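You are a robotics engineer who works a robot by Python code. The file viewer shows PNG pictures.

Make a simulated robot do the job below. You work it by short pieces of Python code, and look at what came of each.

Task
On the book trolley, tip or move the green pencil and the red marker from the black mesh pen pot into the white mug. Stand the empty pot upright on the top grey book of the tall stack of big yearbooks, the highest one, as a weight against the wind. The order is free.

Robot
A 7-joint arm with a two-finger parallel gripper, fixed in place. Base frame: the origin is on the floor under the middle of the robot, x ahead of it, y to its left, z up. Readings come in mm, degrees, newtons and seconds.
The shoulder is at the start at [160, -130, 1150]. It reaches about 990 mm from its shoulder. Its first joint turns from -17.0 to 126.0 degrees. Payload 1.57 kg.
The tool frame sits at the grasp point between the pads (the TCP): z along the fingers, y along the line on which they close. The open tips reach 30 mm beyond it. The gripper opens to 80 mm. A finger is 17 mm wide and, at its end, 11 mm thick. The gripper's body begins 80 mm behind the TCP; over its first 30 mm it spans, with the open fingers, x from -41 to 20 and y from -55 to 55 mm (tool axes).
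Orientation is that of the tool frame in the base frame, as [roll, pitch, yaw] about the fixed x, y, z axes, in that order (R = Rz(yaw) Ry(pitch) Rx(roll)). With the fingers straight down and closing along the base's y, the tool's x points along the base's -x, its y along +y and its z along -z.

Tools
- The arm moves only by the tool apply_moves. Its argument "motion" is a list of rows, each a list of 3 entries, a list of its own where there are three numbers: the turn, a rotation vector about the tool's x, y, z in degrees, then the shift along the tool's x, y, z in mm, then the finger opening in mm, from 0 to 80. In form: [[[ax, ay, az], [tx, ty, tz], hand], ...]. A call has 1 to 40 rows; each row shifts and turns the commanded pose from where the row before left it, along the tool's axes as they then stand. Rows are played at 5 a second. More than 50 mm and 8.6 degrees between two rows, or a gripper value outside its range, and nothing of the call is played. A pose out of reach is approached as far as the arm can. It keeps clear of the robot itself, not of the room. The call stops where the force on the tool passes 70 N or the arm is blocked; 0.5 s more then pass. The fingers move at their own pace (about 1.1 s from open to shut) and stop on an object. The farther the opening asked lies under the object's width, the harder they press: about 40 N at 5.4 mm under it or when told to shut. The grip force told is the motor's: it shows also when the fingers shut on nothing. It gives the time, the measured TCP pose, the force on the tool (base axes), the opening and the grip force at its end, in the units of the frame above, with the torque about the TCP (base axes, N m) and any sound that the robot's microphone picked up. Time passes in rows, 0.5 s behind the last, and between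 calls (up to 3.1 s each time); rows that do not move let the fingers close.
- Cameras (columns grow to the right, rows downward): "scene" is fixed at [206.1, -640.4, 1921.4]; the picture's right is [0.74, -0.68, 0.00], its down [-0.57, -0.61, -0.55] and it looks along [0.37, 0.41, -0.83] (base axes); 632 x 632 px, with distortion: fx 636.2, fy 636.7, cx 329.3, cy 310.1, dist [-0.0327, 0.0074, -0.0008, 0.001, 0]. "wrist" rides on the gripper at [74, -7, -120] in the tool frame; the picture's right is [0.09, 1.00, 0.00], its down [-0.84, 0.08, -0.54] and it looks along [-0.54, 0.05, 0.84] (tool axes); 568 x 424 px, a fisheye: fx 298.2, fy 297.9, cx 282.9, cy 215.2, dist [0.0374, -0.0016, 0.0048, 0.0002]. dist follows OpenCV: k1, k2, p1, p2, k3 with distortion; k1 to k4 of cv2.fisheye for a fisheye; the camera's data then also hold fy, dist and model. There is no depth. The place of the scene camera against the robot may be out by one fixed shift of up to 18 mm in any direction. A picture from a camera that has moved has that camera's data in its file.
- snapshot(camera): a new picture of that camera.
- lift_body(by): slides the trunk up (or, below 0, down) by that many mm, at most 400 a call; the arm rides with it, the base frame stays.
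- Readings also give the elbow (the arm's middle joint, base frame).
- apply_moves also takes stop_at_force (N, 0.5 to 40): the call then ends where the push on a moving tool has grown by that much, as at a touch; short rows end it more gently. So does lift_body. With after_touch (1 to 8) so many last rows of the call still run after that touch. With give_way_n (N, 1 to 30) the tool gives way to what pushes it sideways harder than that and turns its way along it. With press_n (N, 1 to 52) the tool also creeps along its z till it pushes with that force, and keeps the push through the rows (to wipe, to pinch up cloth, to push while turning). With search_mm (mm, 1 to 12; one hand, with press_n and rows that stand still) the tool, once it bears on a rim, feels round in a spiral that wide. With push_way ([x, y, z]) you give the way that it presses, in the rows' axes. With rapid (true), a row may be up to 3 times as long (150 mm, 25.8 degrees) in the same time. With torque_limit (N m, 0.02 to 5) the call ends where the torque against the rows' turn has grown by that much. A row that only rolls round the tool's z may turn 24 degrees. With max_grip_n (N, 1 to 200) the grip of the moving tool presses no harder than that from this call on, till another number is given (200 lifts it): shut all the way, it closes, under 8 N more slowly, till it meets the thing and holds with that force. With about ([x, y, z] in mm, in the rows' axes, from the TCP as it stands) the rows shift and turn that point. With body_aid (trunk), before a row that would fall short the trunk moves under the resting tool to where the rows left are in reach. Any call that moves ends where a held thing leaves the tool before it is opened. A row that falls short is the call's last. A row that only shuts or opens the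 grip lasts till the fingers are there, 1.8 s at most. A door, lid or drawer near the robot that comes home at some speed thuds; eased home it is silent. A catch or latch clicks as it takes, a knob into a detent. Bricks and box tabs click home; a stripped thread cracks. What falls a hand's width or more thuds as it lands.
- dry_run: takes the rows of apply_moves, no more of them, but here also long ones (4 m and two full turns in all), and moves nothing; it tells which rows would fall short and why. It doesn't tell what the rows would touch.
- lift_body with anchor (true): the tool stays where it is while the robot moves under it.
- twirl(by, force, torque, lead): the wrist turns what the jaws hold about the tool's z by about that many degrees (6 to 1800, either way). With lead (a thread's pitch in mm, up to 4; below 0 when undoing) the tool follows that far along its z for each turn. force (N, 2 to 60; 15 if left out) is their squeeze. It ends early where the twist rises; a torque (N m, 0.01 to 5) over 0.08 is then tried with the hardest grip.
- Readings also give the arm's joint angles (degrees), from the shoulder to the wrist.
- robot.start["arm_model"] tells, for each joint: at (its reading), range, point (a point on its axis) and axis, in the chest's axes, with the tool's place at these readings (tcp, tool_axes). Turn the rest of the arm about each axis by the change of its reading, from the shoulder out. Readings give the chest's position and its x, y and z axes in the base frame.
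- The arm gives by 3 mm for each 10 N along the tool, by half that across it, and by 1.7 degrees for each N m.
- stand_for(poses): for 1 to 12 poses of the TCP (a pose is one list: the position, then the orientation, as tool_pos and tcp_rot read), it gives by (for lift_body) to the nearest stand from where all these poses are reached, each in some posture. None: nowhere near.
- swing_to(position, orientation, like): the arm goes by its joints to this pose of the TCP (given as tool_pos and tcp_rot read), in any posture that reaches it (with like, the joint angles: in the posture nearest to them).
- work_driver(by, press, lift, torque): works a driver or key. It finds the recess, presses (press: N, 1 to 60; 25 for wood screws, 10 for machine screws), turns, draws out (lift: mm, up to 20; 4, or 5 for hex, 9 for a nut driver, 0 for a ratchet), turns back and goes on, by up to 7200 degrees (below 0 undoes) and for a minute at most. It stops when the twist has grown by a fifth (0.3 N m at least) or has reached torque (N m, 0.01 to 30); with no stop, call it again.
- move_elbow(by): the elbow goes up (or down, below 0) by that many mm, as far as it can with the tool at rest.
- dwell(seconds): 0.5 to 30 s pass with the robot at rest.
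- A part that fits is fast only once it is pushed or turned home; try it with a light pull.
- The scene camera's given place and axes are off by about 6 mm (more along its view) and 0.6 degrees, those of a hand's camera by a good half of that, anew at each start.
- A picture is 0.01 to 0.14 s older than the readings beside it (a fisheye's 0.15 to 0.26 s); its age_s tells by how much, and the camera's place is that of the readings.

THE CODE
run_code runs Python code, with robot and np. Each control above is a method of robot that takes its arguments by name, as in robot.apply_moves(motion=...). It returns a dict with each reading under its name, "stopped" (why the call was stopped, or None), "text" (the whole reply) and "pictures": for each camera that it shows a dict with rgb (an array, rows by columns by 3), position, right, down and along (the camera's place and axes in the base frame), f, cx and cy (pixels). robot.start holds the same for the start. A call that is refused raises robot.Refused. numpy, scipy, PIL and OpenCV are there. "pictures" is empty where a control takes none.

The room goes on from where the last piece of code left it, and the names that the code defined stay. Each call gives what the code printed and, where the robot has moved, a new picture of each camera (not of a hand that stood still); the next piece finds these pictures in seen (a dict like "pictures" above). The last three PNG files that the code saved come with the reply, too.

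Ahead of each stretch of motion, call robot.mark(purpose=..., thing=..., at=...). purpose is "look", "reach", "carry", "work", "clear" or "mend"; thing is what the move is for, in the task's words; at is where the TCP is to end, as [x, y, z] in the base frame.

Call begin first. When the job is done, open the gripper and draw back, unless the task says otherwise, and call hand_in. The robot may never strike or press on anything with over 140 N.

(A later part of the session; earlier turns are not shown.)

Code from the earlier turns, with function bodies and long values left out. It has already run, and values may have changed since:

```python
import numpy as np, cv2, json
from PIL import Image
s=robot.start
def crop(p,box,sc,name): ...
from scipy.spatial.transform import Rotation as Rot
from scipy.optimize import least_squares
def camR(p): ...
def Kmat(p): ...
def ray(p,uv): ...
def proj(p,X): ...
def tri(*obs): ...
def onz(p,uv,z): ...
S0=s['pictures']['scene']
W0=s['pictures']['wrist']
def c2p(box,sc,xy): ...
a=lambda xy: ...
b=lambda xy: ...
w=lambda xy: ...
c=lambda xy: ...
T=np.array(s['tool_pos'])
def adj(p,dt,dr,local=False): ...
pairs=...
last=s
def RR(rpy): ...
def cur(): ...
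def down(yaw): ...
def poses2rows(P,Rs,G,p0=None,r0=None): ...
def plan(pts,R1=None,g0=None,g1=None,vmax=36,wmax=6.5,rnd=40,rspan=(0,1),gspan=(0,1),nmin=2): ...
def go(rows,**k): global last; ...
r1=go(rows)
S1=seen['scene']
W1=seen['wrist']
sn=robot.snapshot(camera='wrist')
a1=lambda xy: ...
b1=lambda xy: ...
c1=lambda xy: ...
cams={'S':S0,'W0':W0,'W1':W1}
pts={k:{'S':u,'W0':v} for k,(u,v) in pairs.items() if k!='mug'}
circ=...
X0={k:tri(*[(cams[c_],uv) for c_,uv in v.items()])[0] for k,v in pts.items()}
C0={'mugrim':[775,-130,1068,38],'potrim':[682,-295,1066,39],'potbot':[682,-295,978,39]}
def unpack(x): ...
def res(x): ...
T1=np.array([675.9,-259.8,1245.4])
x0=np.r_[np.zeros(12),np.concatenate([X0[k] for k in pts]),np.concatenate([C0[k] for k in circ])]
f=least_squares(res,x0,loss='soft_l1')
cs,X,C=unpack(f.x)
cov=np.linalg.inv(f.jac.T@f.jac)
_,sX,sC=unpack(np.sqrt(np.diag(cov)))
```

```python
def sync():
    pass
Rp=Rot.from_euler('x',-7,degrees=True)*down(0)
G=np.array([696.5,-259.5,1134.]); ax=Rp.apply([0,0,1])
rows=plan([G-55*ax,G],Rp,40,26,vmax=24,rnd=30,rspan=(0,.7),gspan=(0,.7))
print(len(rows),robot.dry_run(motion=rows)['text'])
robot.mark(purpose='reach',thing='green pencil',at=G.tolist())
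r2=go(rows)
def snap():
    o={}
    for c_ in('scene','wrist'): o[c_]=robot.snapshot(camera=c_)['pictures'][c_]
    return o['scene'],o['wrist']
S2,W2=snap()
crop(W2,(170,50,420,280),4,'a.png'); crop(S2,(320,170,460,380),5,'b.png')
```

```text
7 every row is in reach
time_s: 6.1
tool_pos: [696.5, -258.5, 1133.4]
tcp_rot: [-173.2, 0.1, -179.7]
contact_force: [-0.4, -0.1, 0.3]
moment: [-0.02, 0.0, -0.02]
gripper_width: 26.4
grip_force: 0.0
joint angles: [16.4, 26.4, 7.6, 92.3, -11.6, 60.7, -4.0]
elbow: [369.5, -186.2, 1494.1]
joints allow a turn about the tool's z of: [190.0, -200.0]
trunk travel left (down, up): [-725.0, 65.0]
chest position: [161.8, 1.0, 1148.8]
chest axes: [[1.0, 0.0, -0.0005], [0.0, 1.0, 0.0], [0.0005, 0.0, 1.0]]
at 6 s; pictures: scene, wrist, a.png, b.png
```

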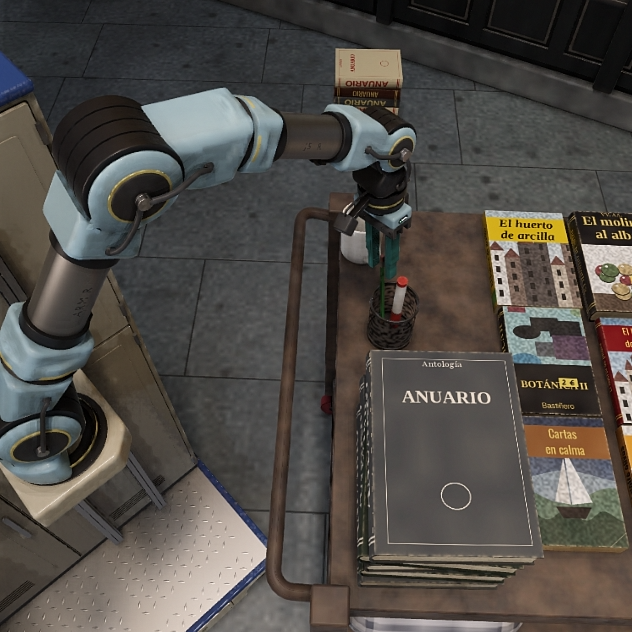

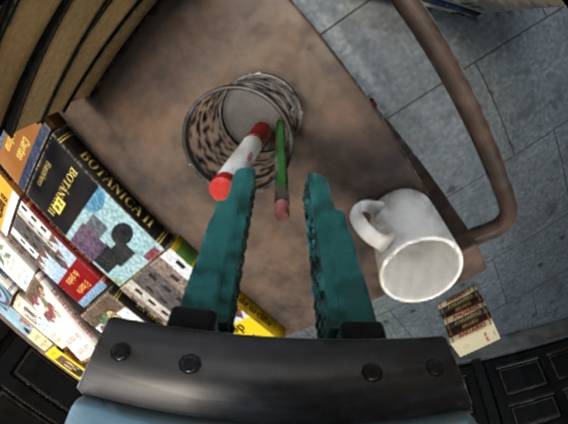

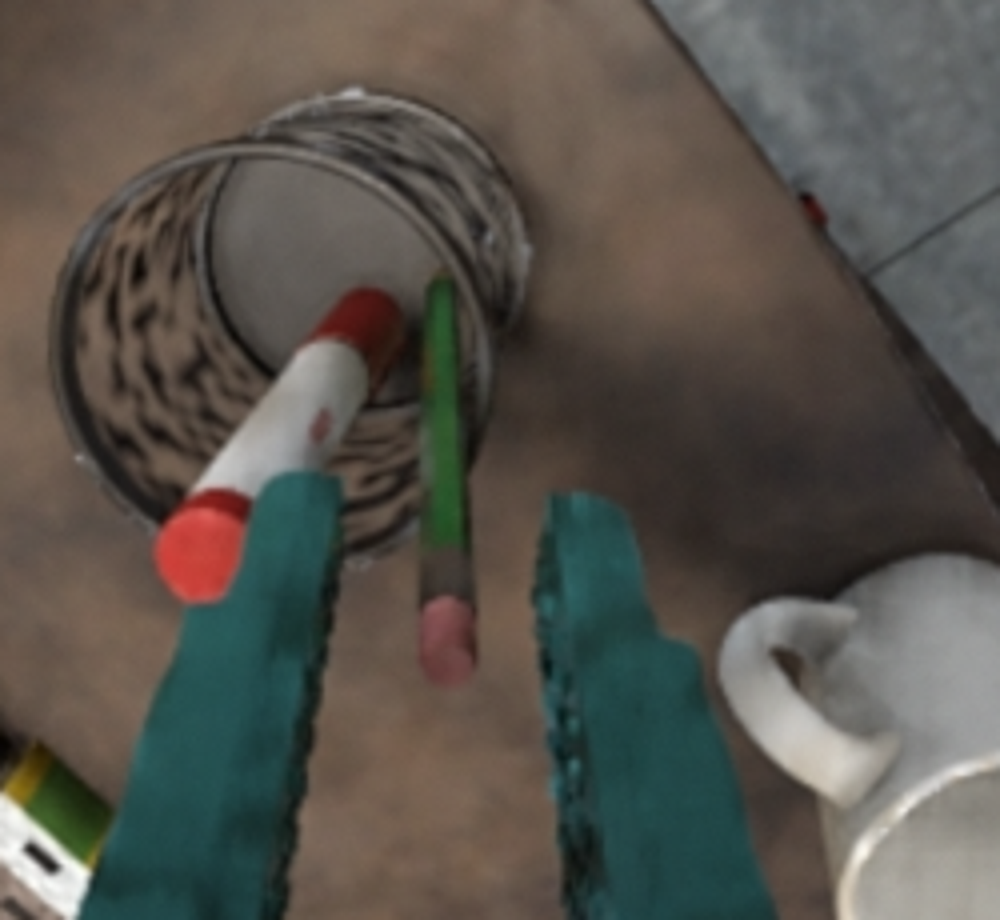

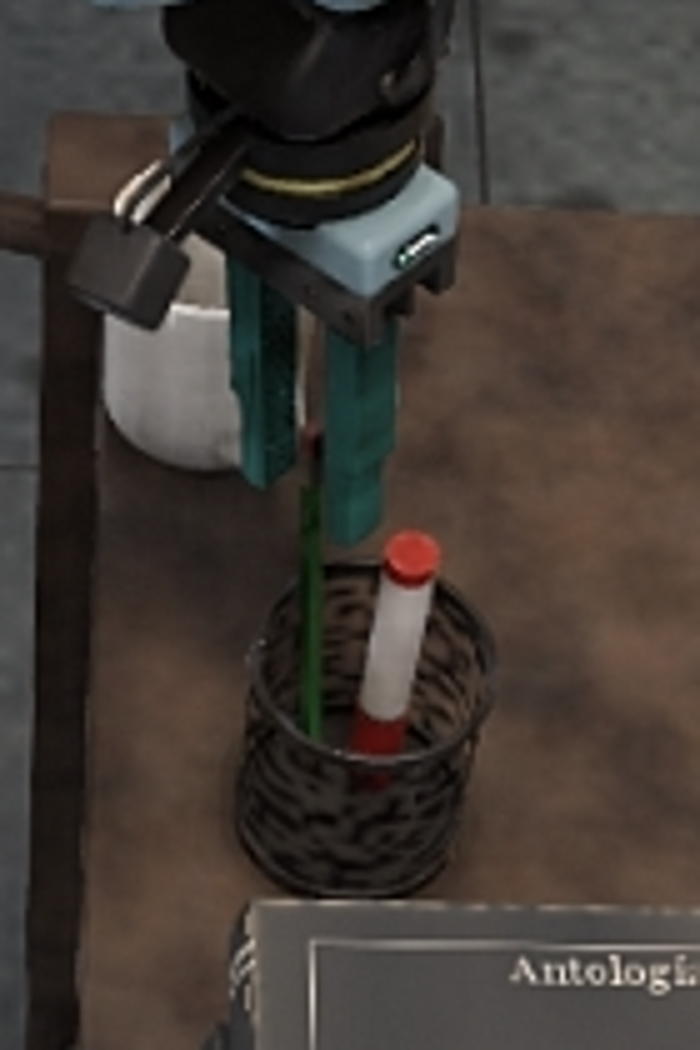

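```python
a2=lambda xy:c2p((170,50),4,xy); b2=lambda xy:c2p((320,170),5,xy)
cams['W2']=W2
print(W2['position'])
pts['ptop']['W2']=a2((449,661)); pts['mtop']['W2']=a2((203,554))
circ['potrim']['W2']=[a2(p) for p in [(250,150),(62,345),(487,380),(120,205),(400,205),(115,480),(370,555)]]
circ['potbot']['W2']=[a2(p) for p in [(360,97),(522,260),(205,255),(460,135),(240,345),(270,125)]]
crop(W2,(340,170,500,320),6,'a.png')
x0=f.x.copy()
f=least_squares(res,x0,loss='soft_l1');print(f.x[:12].round(2),np.round(f.fun,1))
cs,X,C=unpack(f.x);cal=f.x[:12].copy()
cov=np.linalg.inv(f.jac.T@f.jac); _,sX,sC=unpack(np.sqrt(np.diag(cov)))
for k in X:print(k,X[k].round(1),sX[k].round(1))
for k in C:print(k,C[k].round(1),sC[k].round(1))
print('pencil low',tri((cs['W1'],a1((380,275))),(cs['W2'],a2((441,285)))),onz(cs['W2'],a2((441,285)),985))
def draw(p,Ps,box,sc,name,col=(0,255,255)):
    im=np.array(Image.fromarray(p['rgb']).crop(box).resize(((box[2]-box[0])*sc,(box[3]-box[1])*sc),Image.BICUBIC))
    for u,v in proj(p,Ps): cv2.circle(im,(int((u-box[0]+.5)*sc),int((v-box[1]+.5)*sc)),2,col,-1)
    Image.fromarray(im).save(name)
def ring(cx,cy,z,r,n=40): t=np.linspace(0,2*np.pi,n,endpoint=False); return np.stack([cx+r*np.cos(t),cy+r*np.sin(t),z+0*t],1)
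draw(cs['W2'],np.r_[ring(*C['mugrim']),ring(*C['potrim']),ring(*C['potbot']),ring(*C['mugrim'][:2],968,39)],(170,50,500,320),3,'a.png')
```

```text
[ 622.1 -251.6 1255.8]
[-5.53 -9.92 10.68 -0.68 -0.42 -0.57  1.98 -0.88  0.32  0.26 -0.22  0.08] [ 0.1  0.  -1.1 -0.1 -1.2 -0.7  1.   0.5 -1.1  0.4  0.1  0.7 -0.4  0.2
  0.1  1.1 -0.3  0.2  0.7  0.4 -0.   0.1  0.   0.1 -0.6  1.  -0.1  1.
  0.   0.3  0.1 -0.2 -0.  -0.3 -0.2  0.3  0.   0.5 -0.2  0.1 -0.   0.3
 -0.6  0.4  1.2  1.  -0.6 -0.3  1.1 -1.2 -0.8 -0.2  0.6 -1.3  0.3 -0.5
 -0.2 -0.3  0.3 -0.4  0.   0.2 -0.2  0.4 -0.4  0.   0.9 -0.6 -0.3  0.1
 -0.   0.3 -0.7  0.1  0.4 -0.1  0.2 -0.   0.2  0.2 -0.6  0.1 -0.4  0.5
  0.  -0.4  1.2 -0.1 -0.  -1.2  0.5 -0.2 -0.6  0.3 -0.5 -0.6  1.1  0.4
  0.4  0.1  0.1  0.2 -0.7 -0.8  0.7 -0.5 -0.4  0.1 -0.6 -0.   0.4 -0.2
  0.3 -0.1  0.3  0.7 -0.2  0.   0.  -0.6  0.3 -0.5 -0.1 -0.5 -0.8  0.2
  0.8  0.6  0.2 -0.2  0.4  0.7  0.1 -1.8 -1.3  0.5 -0.2 -0.5 -0.8  0.9
 -1.7 -1.1 -1.4  0.8 -0.4  0.1  1.  -0.9  0.3]
mtop [ 707.1 -298.9 1100.3] [1.9 1.9 2.8]
post [831.8 -31.3 981.1] [4.2 3.6 5.8]
yel [1024.2 -247.3  983.2] [6.2 3.2 6.4]
bcn [ 547.1 -380.6 1168.2] [2.3 2.2 3.4]
bcf [ 685.8 -515.6 1168. ] [2.2 2.8 3.2]
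bfn [ 548.6 -398.9 1168.8] [2.4 2.2 3.4]
bff [ 669.3 -515.6 1167.9] [3.  2.4 3.8]
post2 [ 304.4 -558.9  972.6] [2.3 3.  4.9]
ptop [ 698.  -258.2 1134.6] [2.3 1.9 3.4]
blackdot [ 845.3 -469.1  999.2] [4.8 3.6 6. ]
price [ 825.3 -583.7  992.2] [3.4 3.2 4.4]
mugrim [ 787.9 -133.  1055.5   39. ] [2.1 2.3 2.8 0.5]
potrim [ 692.6 -301.5 1056.2   39.6] [1.8 1.9 2.7 0.4]
potbot [ 692.4 -301.4  968.3   39.9] [1.8 2.  3.3 0.5]
pencil low (array([ 694.4, -280.4,  974.9]), [0.2, 0.2]) [ 691.9 -279.2  985. ]
at 6 s; pictures: a.png
```

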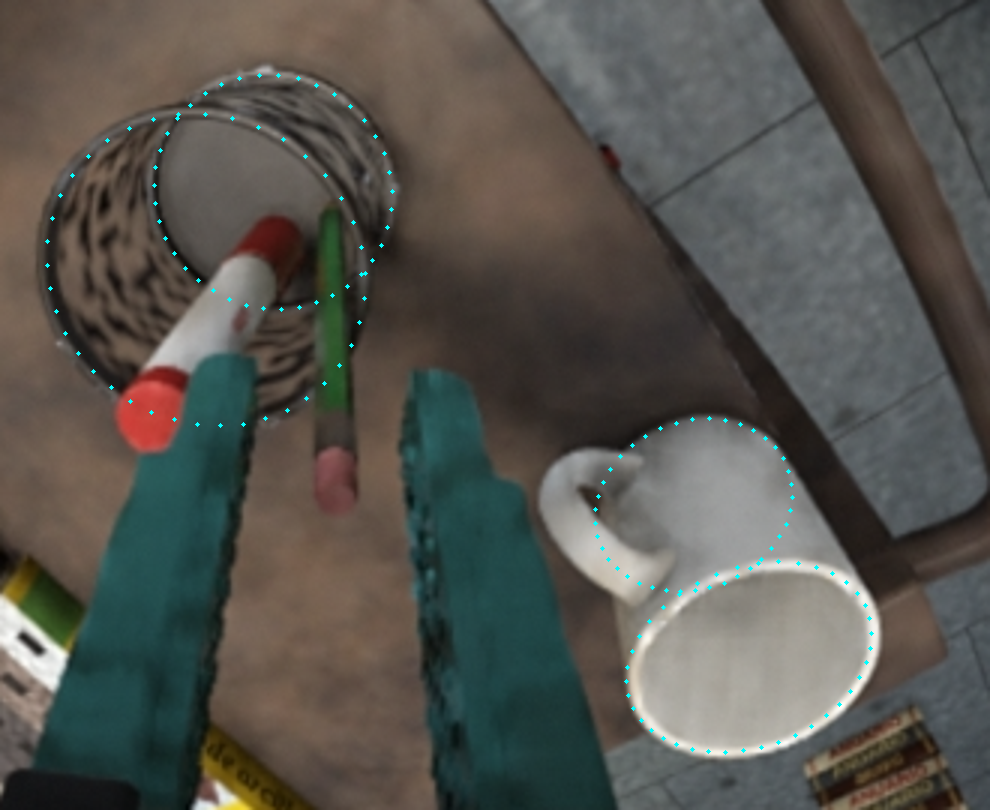

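```python
for p in [(830,727),(870,722),(910,697),(940,665)]:
    print([ (z,round(float(np.hypot(*(onz(cs['W1'],a1(p),z)[:2]-C['mugrim'][:2]))),1)) for z in (968,974,980)])
robot.mark(purpose='reach',thing='green pencil',at=last['tool_pos'])
r=go([[[0,0,0],[0,0,0],0]],max_grip_n=15)
assert 3<r['gripper_width']<10
p0,R0=cur(); ax=R0.apply([0,0,1])
mug=C['mugrim'][:2].copy()
tip_off=np.array([694.2,-281,969])-p0
print(tip_off)
Gm=np.array([mug[0]-2,mug[1]+17,974])-tip_off
above=Gm-108*ax
print(Gm,above)
rows=plan([p0-128*ax,above+[0,-4,12],above],None,0,0,vmax=34,rnd=28)
rows=plan([p0-135*ax,above],None,0,0,vmax=34,rnd=30)
print(len(rows),robot.dry_run(motion=rows)['text'])
```

```text
[(968, 34.9), (974, 31.5), (980, 28.3)]
[(968, 34.8), (974, 30.9), (980, 27.1)]
[(968, 33.2), (974, 29.4), (980, 25.7)]
[(968, 33.6), (974, 30.5), (980, 27.5)]
time_s: 7.9
tool_pos: [696.5, -258.0, 1133.7]
tcp_rot: [-172.8, 0.2, -180.0]
contact_force: [1.3, 0.0, -0.3]
mean force: [-0.16, -0.04, 0.11]
moment: [-0.01, -0.02, 0.0]
gripper_width: 7.0
grip_force: 20.8
joint angles: [16.1, 26.2, 7.5, 92.5, -11.8, 60.5, -3.7]
elbow: [366.9, -183.7, 1492.3]
joints allow a turn about the tool's z of: [190.0, -200.0]
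trunk travel left (down, up): [-725.0, 65.0]
chest position: [161.8, 0.9, 1148.8]
chest axes: [[1.0, 0.0, -0.0006], [0.0, 1.0, 0.0], [0.0006, 0.0, 1.0]]
[  -2.3  -23.  -164.7]
[ 788.19156763  -93.03620807 1138.7       ] [ 787.81754996  -79.50021884 1245.84773496]
12 every row is in reach
at 8 s; pictures: scene, wrist
```

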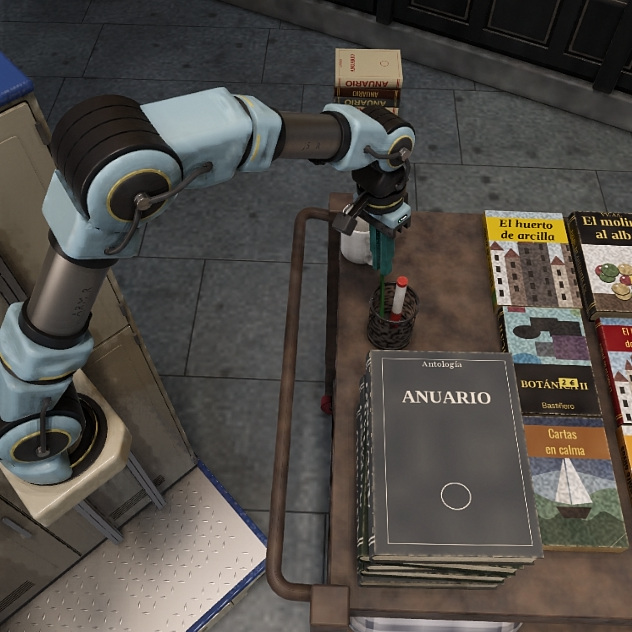

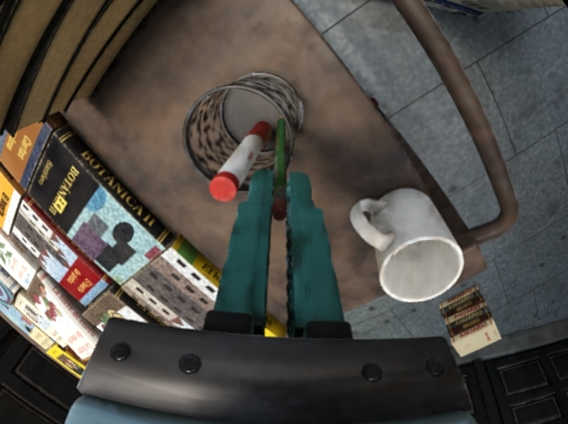

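```python
robot.mark(purpose='carry',thing='green pencil',at=Gm.tolist())
r3=go(rows)
S3,W3=snap()
def Wc(p): return adj(p,cal[6:9],cal[9:12],True)
def Sc(p): return adj(p,cal[:3],cal[3:6])
p,R=cur(); tipT=R0.inv().apply(tip_off); tip=p+R.apply(tipT); print(tip)
draw(Wc(W3),np.r_[ring(*C['mugrim']),[tip],ring(*mug,970,34)],(170,30,400,250),4,'a.png')
draw(Sc(S3),np.r_[ring(*C['mugrim']),[tip]],(300,80,460,360),4,'b.png')
```

```text
time_s: 10.9
tool_pos: [788.1, -80.2, 1248.0]
tcp_rot: [-173.3, 0.4, 179.9]
contact_force: [-0.1, 0.2, -0.5]
moment: [0.03, -0.03, -0.03]
gripper_width: 6.9
grip_force: 21.7
joint angles: [-1.6, 36.8, 10.8, 56.1, -13.3, 88.4, 10.8]
elbow: [432.8, -114.8, 1447.4]
joints allow a turn about the tool's z of: [170.0, -200.0]
trunk travel left (down, up): [-725.0, 65.0]
chest position: [161.9, 1.2, 1148.8]
chest axes: [[1.0, 0.0001, -0.0006], [-0.0001, 1.0, -0.0002], [0.0006, 0.0002, 1.0]]
[ 786.33865169 -101.75890136 1083.09854026]
at 11 s; pictures: scene, wrist, a.png, b.png
```

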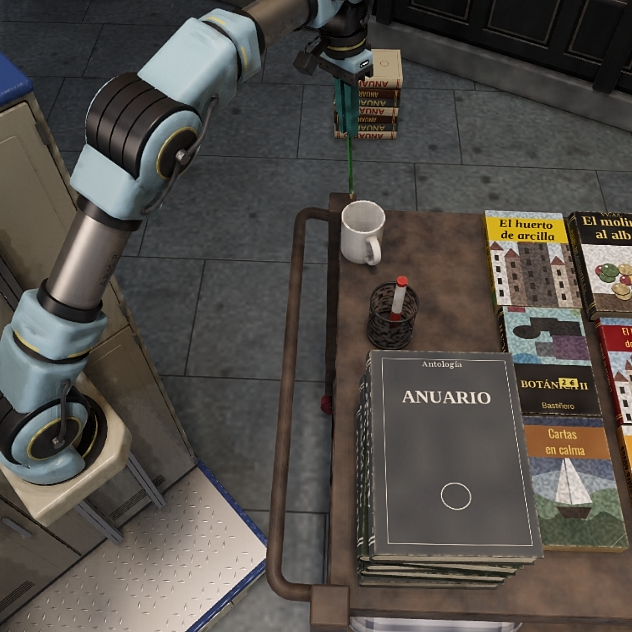

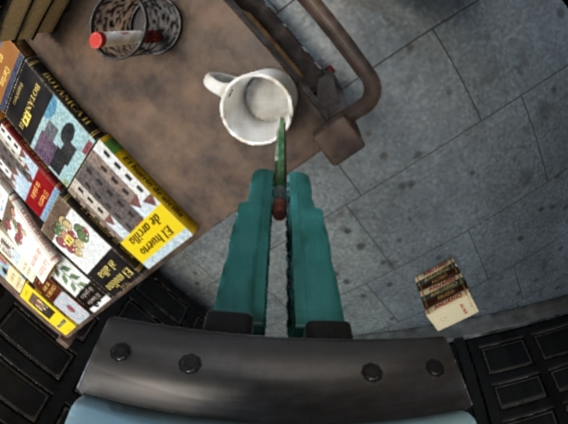

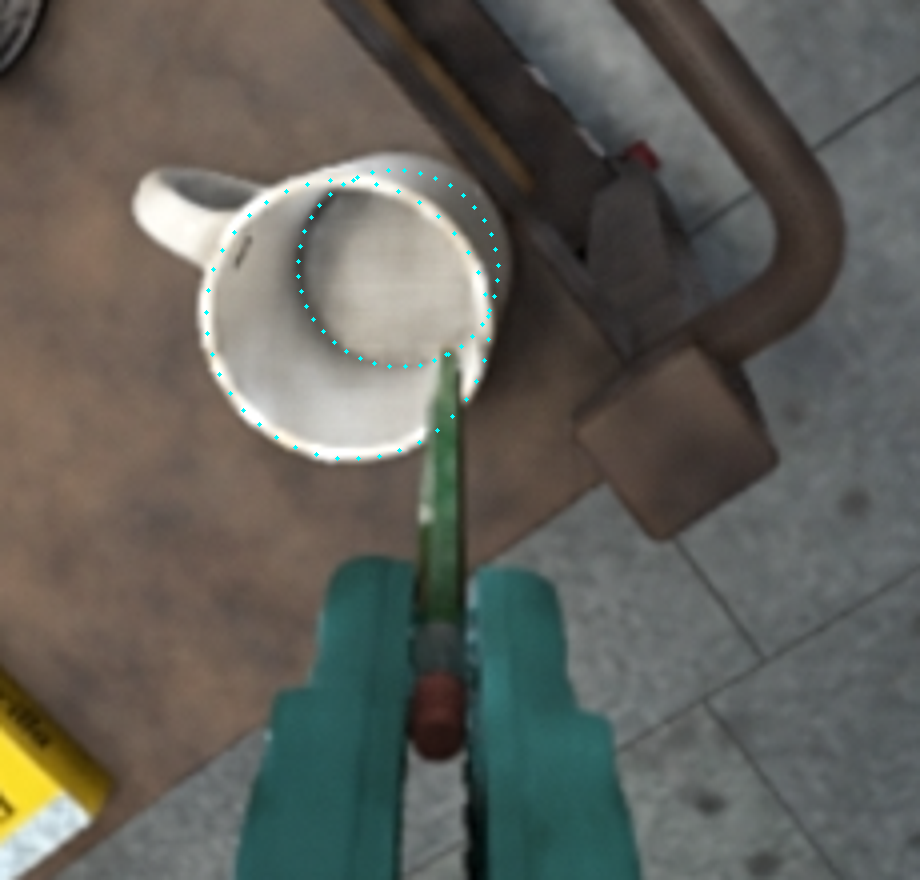

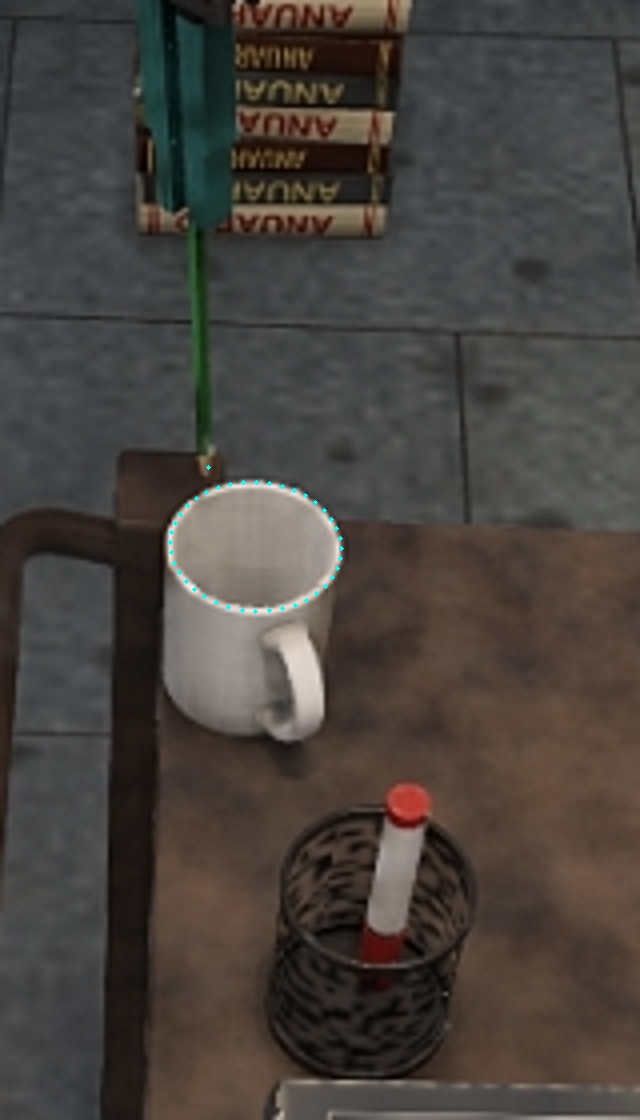

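```python
Gm=Gm+[0,-3,0]
pre=Gm-10*ax
rows=plan([Gm-70*ax,pre],R0,0,0,vmax=24,rnd=20)
robot.mark(purpose='carry',thing='green pencil',at=Gm.tolist())
r=go(rows)
if r['stopped'] is None and abs(r['contact_force'][2])<2.5:
    r=go([[[0,0,0],[0,0,2],0]]*10,stop_at_force=2)
print(r['stopped'])
S4,W4=snap()
crop(W4,(170,30,400,250),4,'a.png'); crop(S4,(300,120,460,360),4,'b.png')
```

```text
time_s: 12.6
tool_pos: [789.2, -96.3, 1145.5]
tcp_rot: [-172.8, -0.1, -179.9]
contact_force: [0.0, -1.1, -0.6]
moment: [-0.01, 0.0, -0.02]
gripper_width: 6.9
grip_force: 21.7
joint angles: [0.1, 38.2, 10.0, 70.1, -13.9, 73.5, 11.9]
elbow: [440.0, -123.7, 1442.4]
joints allow a turn about the tool's z of: [170.0, -200.0]
trunk travel left (down, up): [-725.0, 65.0]
chest position: [161.9, 1.2, 1148.8]
chest axes: [[1.0, 0.0, -0.0006], [0.0, 1.0, -0.0002], [0.0006, 0.0002, 1.0]]
time_s: 14.6
tool_pos: [788.5, -98.1, 1136.8]
tcp_rot: [-172.8, -0.1, -179.9]
contact_force: [-0.6, 0.4, 0.3]
moment: [-0.01, 0.02, -0.04]
gripper_width: 6.9
grip_force: 21.5
joint angles: [0.2, 38.6, 9.9, 70.9, -13.9, 72.4, 12.0]
elbow: [440.5, -124.5, 1439.2]
joints allow a turn about the tool's z of: [170.0, -200.0]
trunk travel left (down, up): [-725.0, 65.0]
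chest position: [161.9, 1.2, 1148.8]
chest axes: [[1.0, 0.0, -0.0006], [0.0, 1.0, -0.0002], [0.0006, 0.0002, 1.0]]
stopped in row 8: the force on the tool changed by as much as was asked; the commanded pose now lies on the row's line, as far along as the tool got
stopped in row 8: the force on the tool changed by as much as was asked; the commanded pose now lies on the row's line, as far along as the tool got
at 15 s; pictures: scene, wrist, a.png, b.png
```

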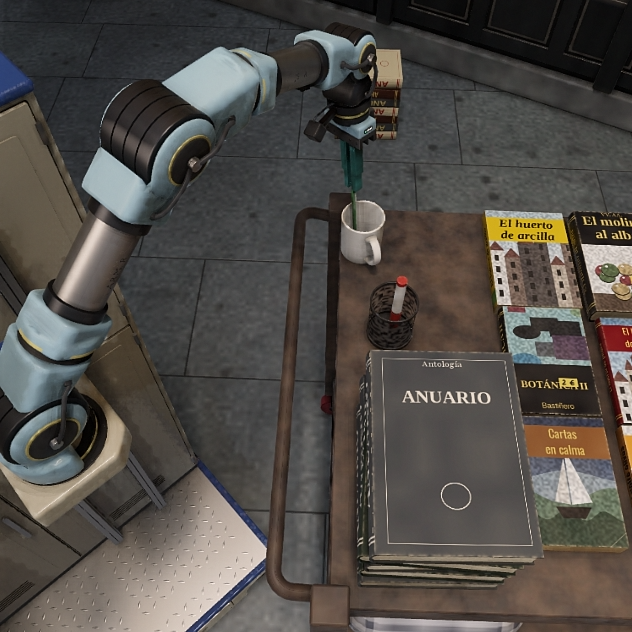

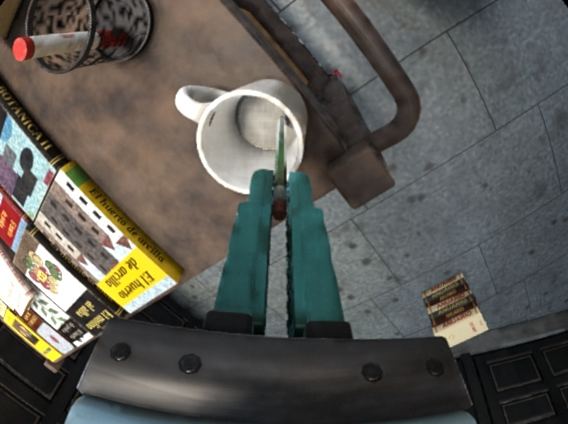

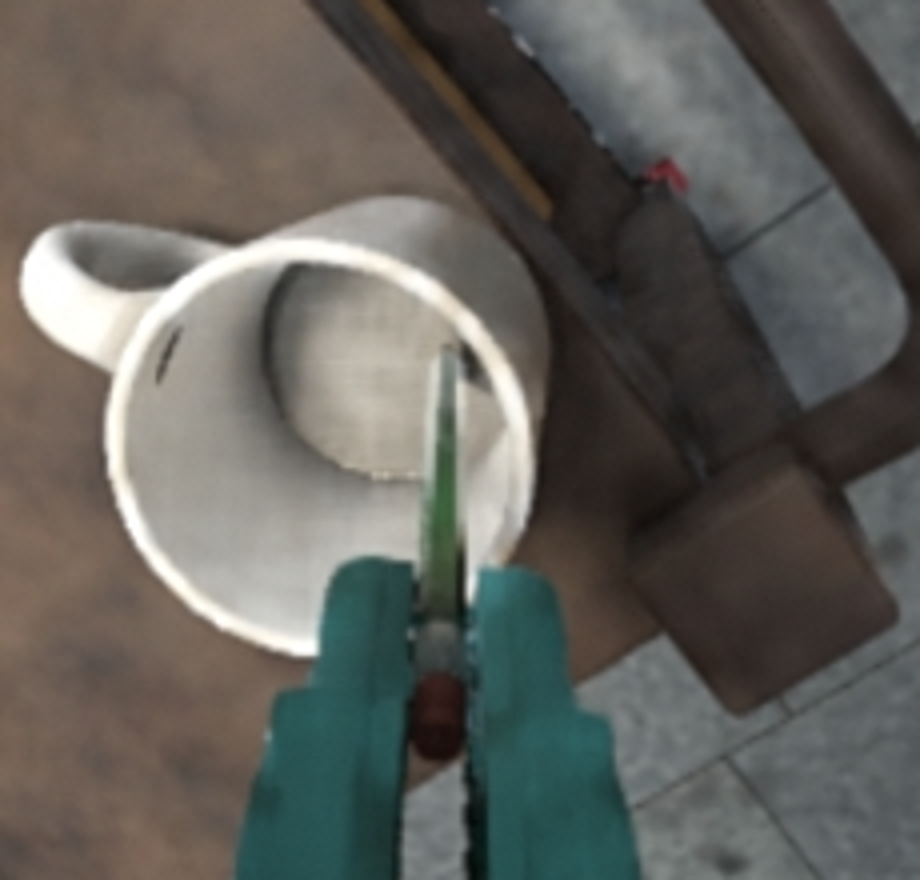

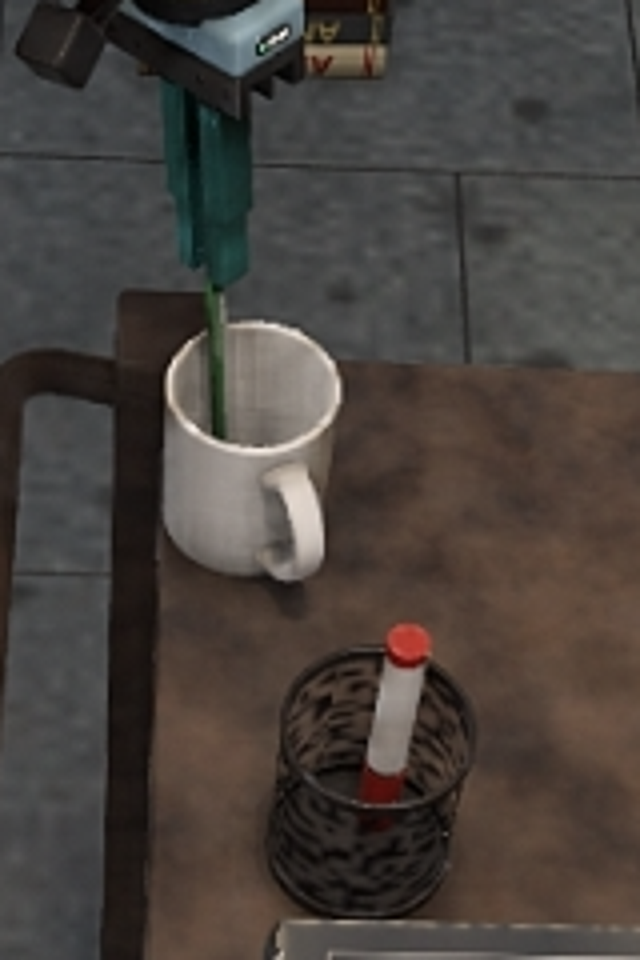

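```python
a4=lambda xy:xy
print('marker top',tri((cs['W1'],pts['mtop']['W1']),(cs['W2'],pts['mtop']['W2']),(Wc(W4),(22.5,48)),(Wc(W3),(96.5,40))))
p,R=cur(); ax=R.apply([0,0,1])
up=p-55*ax
robot.mark(purpose='clear',thing='green pencil',at=up.tolist())
rows=[[[0,0,0],[0,0,0],22],[[0,0,0],[0,0,0],42],[[0,0,0],[0,0,0],42]]+plan([up],None,42,42,vmax=24)
go(rows)
Gk=np.array([707,-299,1101.])
rows=plan([Gk+[0,0,80],Gk],down(0),42,40,vmax=34,rnd=40,rspan=(0,.7))
print(len(rows),robot.dry_run(motion=rows)['text'])
robot.mark(purpose='reach',thing='red marker',at=Gk.tolist())
go(rows)
S5,W5=snap()
crop(W5,(170,50,420,280),4,'a.png'); crop(S5,(320,150,460,380),5,'b.png')
```

```text
marker top (array([ 708. , -299.1, 1097.8]), [0.9, 1.1, 1.1, 0.4])
time_s: 16.7
tool_pos: [785.8, -91.7, 1191.9]
tcp_rot: [-172.8, -0.2, -179.9]
contact_force: [-0.8, 0.4, -0.6]
moment: [0.01, -0.01, -0.03]
gripper_width: 42.0
grip_force: 0.1
joint angles: [-0.5, 36.9, 10.2, 65.1, -13.4, 79.9, 11.2]
elbow: [430.5, -123.3, 1449.7]
joints allow a turn about the tool's z of: [170.0, -200.0]
trunk travel left (down, up): [-725.0, 65.0]
chest position: [161.9, 1.2, 1148.8]
chest axes: [[1.0, 0.0, -0.0006], [0.0, 1.0, -0.0002], [0.0006, 0.0002, 1.0]]
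12 every row is in reach
time_s: 19.5
tool_pos: [710.0, -298.1, 1099.4]
tcp_rot: [-179.9, 0.3, 180.0]
contact_force: [-0.1, -0.3, 0.2]
moment: [0.03, 0.01, 0.01]
gripper_width: 40.3
grip_force: 0.1
joint angles: [23.4, 32.1, 9.4, 88.3, -5.8, 59.7, -12.6]
elbow: [386.8, -221.4, 1471.2]
joints allow a turn about the tool's z of: [210.0, -200.0]
trunk travel left (down, up): [-725.0, 65.0]
chest position: [161.9, 0.8, 1148.8]
chest axes: [[1.0, -0.0001, -0.0006], [0.0001, 1.0, 0.0001], [0.0006, -0.0001, 1.0]]
at 20 s; pictures: scene, wrist, a.png, b.png
```

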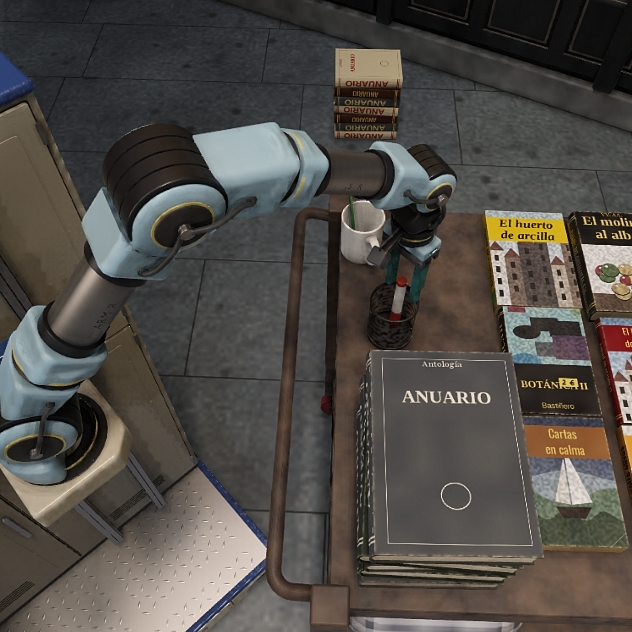

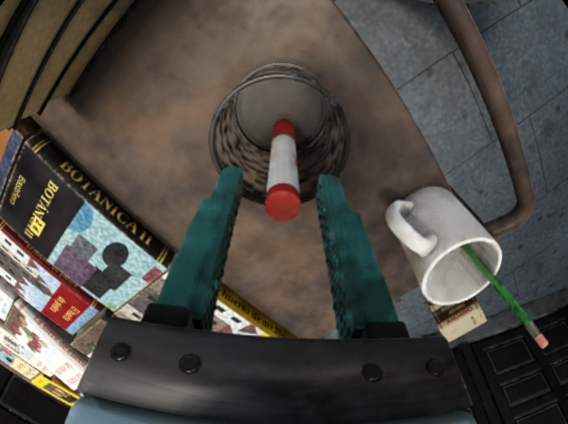

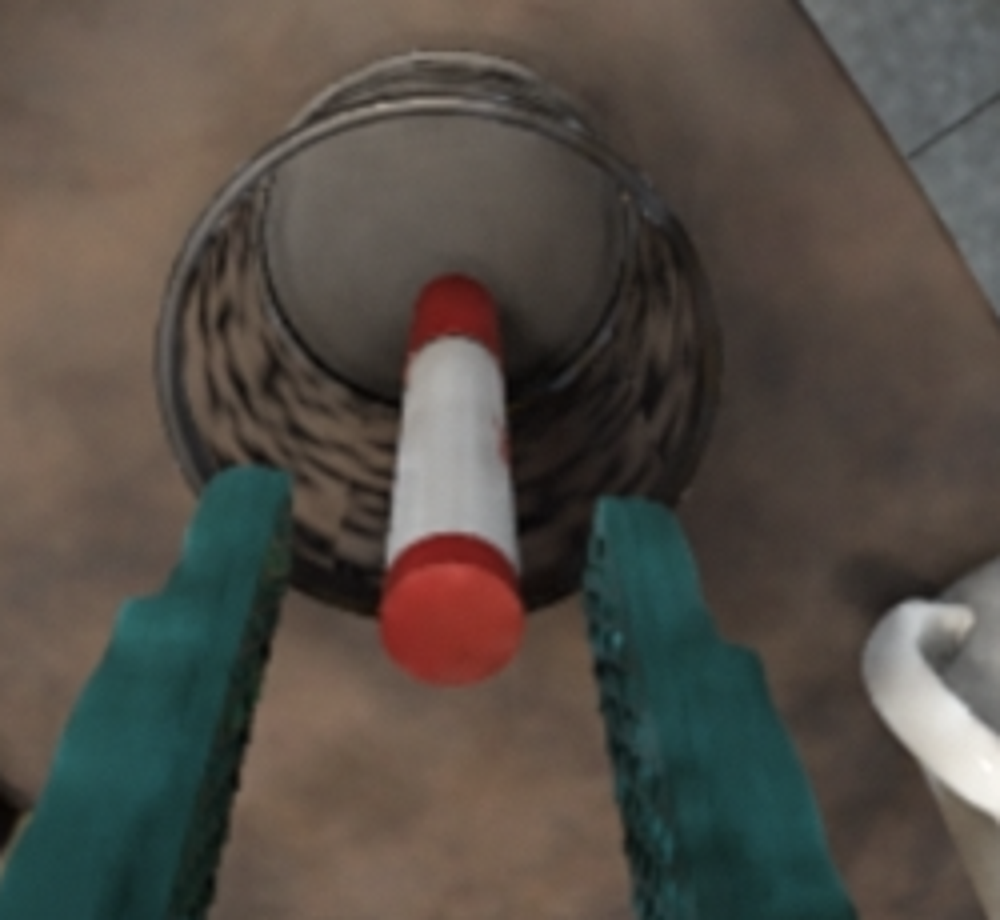

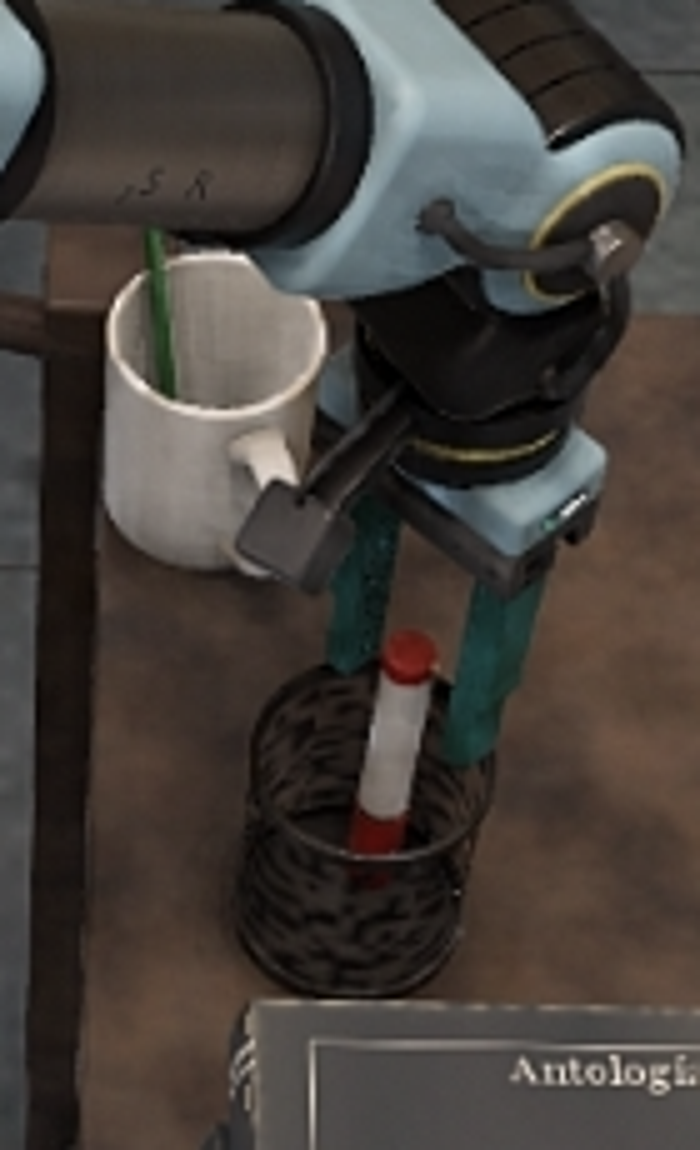

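```python
camT=RR(s['tcp_rot']).inv().apply(W0['position']-T); camRT=RR(s['tcp_rot']).inv()*Rot.from_matrix(camR(W0))
def toolpose(W):
    R=Rot.from_matrix(camR(W))*camRT.inv(); return W['position']-R.apply(camT),R
for W_ in (W1,W2,W3,W4,W5):
    p_,R_=toolpose(W_); print(p_.round(1),R_.as_euler('xyz',degrees=True).round(1))
print('marker top',tri((Wc(W5),a2((452,624))),(Wc(W4),(22.5,48)),(Sc(S5),b1((408,654)))))
print(onz(Wc(W5),a2((452,624)),1098),onz(Wc(W5),a2((455,310)),972))
print('pencil top', onz(Wc(W5),(543,343),1136))
draw(Wc(W5),np.r_[ring(*C['mugrim']),ring(*C['potrim']),ring(*C['potbot'])],(190,40,568,370),3,'a.png')
```

```text
[ 674.5 -261.1 1245.6] [-179.8   -0.3 -180. ]
[ 694.1 -260.7 1135.6] [-173.1    0.2  179.9]
[ 786.   -82.4 1251.6] [-173.1    0.5  179.9]
[ 787.4  -99.7 1137.9] [-172.8   -0.   179.9]
[ 709.4 -297.4 1102.1] [-179.8    0.3  180. ]
marker top (array([ 708. , -296. , 1098.7]), [2.0, 0.5, 1.8])
[ 710.2 -294.5 1098. ] [ 707.2 -294.9  972. ]
pencil top [ 789.9  -84.2 1136. ]
at 20 s; pictures: a.png
```

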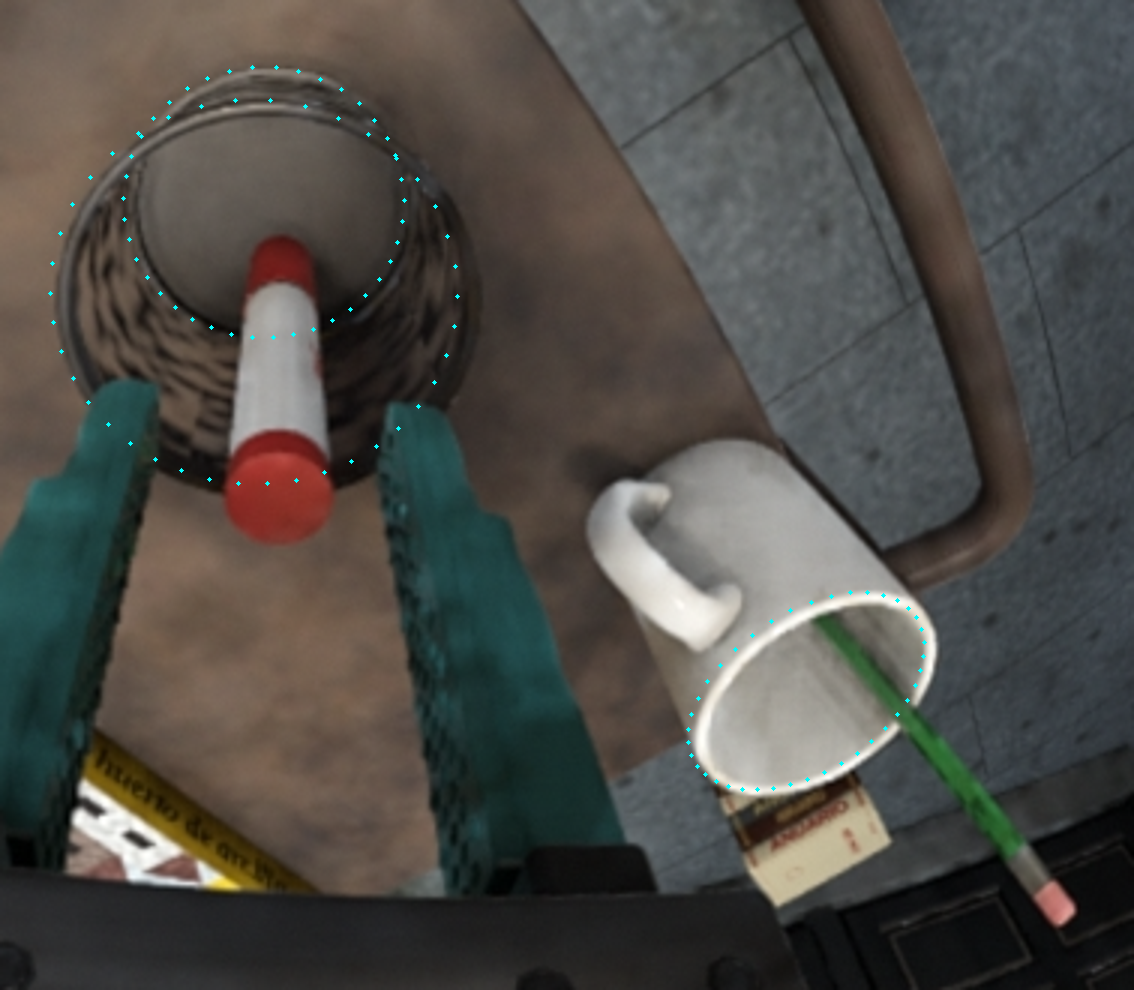

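```python
robot.mark(purpose='reach',thing='red marker',at=last['tool_pos'])
r=go([[[0,0,0],[0,0,0],0]],max_grip_n=15)
assert 12<r['gripper_width']<22
p0,R0=cur(); zk=p0[2]
Gm=np.array([mug[0]+2,mug[1]-12,zk+3])
rows=plan([p0+[0,0,138],Gm+[0,0,112]],down(0),0,0,vmax=34,rnd=30)
print(len(rows),robot.dry_run(motion=rows)['text'])
robot.mark(purpose='carry',thing='red marker',at=Gm.tolist())
go(rows)
S6,W6=snap()
p,R=cur(); bot=p+[-2,0,-131]
draw(Wc(W6),np.r_[ring(*C['mugrim']),ring(*bot,9,12)],(170,30,400,250),4,'a.png')
draw(Sc(S6),np.r_[ring(*C['mugrim']),ring(*bot,9,12),ring(*C['potrim'])],(300,80,460,360),4,'b.png')
```

```text
time_s: 22.2
tool_pos: [710.0, -297.8, 1099.8]
tcp_rot: [-179.6, 0.2, -179.8]
contact_force: [0.8, 0.0, -0.6]
mean force: [-0.15, -0.03, -0.16]
moment: [-0.02, 0.0, 0.02]
gripper_width: 15.9
grip_force: 12.1
joint angles: [23.2, 32.1, 9.3, 88.2, -6.0, 60.0, -12.4]
elbow: [386.8, -221.4, 1471.2]
joints allow a turn about the tool's z of: [210.0, -200.0]
trunk travel left (down, up): [-725.0, 65.0]
chest position: [161.9, 0.8, 1148.8]
chest axes: [[1.0, 0.0, -0.0006], [0.0, 1.0, 0.0001], [0.0006, -0.0001, 1.0]]
12 every row is in reach
time_s: 25.2
tool_pos: [789.2, -146.7, 1215.9]
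tcp_rot: [179.9, 0.1, 180.0]
contact_force: [-0.6, -0.4, -0.5]
moment: [-0.02, 0.03, 0.01]
gripper_width: 15.9
grip_force: 11.4
joint angles: [7.8, 36.6, 11.8, 61.5, -6.9, 82.4, 2.6]
elbow: [426.2, -159.9, 1449.0]
joints allow a turn about the tool's z of: [180.0, -190.0]
trunk travel left (down, up): [-725.0, 65.0]
chest position: [161.9, 1.1, 1148.8]
chest axes: [[1.0, 0.0001, -0.0007], [-0.0001, 1.0, -0.0001], [0.0007, 0.0001, 1.0]]
at 25 s; pictures: scene, wrist, a.png, b.png
```

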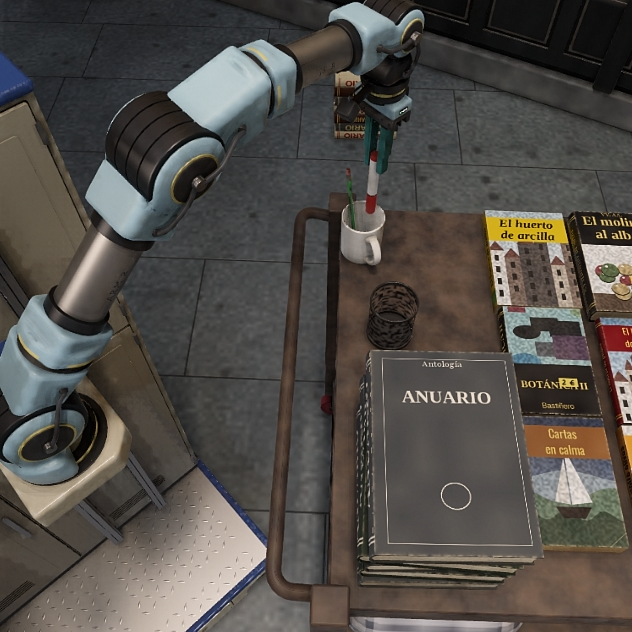

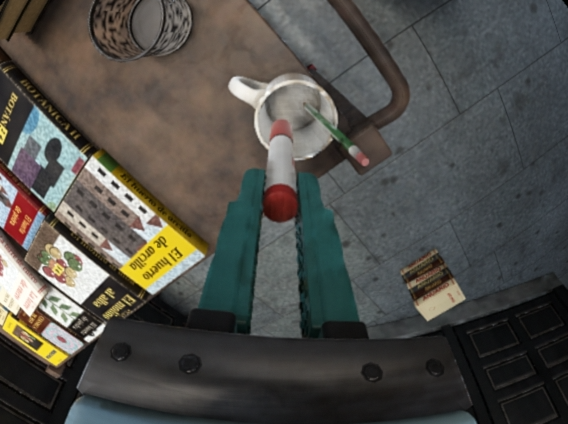

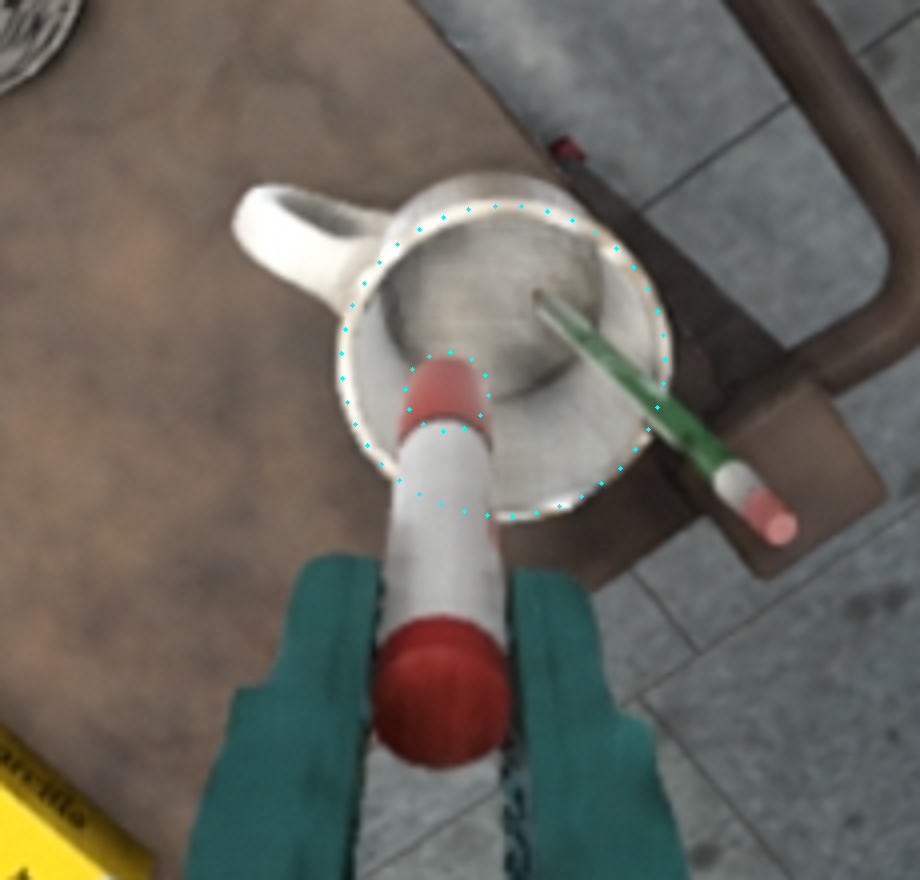

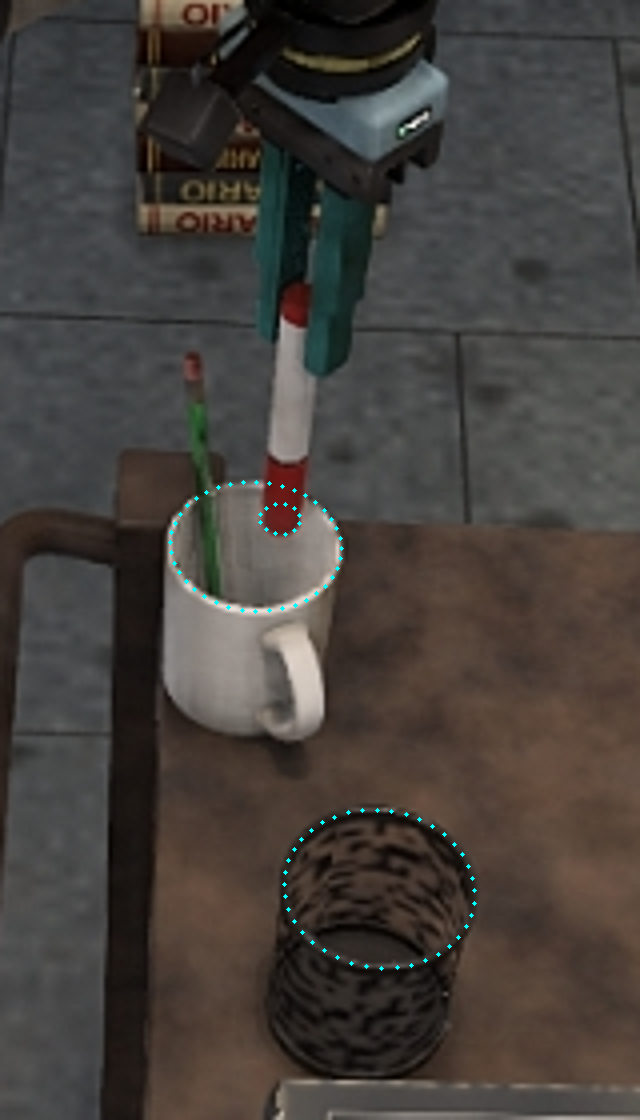

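```python
robot.mark(purpose='carry',thing='red marker',at=Gm.tolist())
r=go(plan([Gm+[-1,0,9]],down(0),0,0,vmax=24))
if r['stopped'] is None and abs(r['contact_force'][2])<2.5:
    r=go([[[0,0,0],[0,0,2],0]]*9,stop_at_force=2)
S7,W7=snap()
crop(W7,(170,30,440,260),4,'a.png'); crop(S7,(300,120,460,360),4,'b.png')
```

```text
time_s: 26.9
tool_pos: [787.8, -145.7, 1111.8]
tcp_rot: [-180.0, 0.1, 180.0]
contact_force: [-0.1, 0.0, -0.7]
moment: [0.03, 0.01, 0.0]
gripper_width: 15.9
grip_force: 12.6
joint angles: [8.1, 39.1, 11.2, 74.1, -7.6, 67.4, 3.5]
elbow: [442.3, -159.5, 1441.2]
joints allow a turn about the tool's z of: [180.0, -200.0]
trunk travel left (down, up): [-725.0, 65.0]
chest position: [162.0, 1.0, 1148.8]
chest axes: [[1.0, 0.0, -0.0007], [0.0, 1.0, -0.0001], [0.0007, 0.0001, 1.0]]
time_s: 28.8
tool_pos: [788.7, -144.0, 1103.9]
tcp_rot: [180.0, -0.1, 179.9]
contact_force: [-0.4, -0.4, -0.8]
moment: [-0.02, -0.03, 0.0]
gripper_width: 15.9
grip_force: 11.8
joint angles: [7.8, 39.7, 11.1, 74.3, -7.7, 66.8, 3.9]
elbow: [446.0, -159.0, 1435.4]
joints allow a turn about the tool's z of: [180.0, -200.0]
trunk travel left (down, up): [-725.0, 65.0]
chest position: [161.9, 1.1, 1148.8]
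chest axes: [[1.0, 0.0, -0.0006], [0.0, 1.0, -0.0001], [0.0006, 0.0001, 1.0]]
stopped in row 7: the force on the tool changed by as much as was asked; the commanded pose now lies on the row's line, as far along as the tool got
at 29 s; pictures: scene, wrist, a.png, b.png
```

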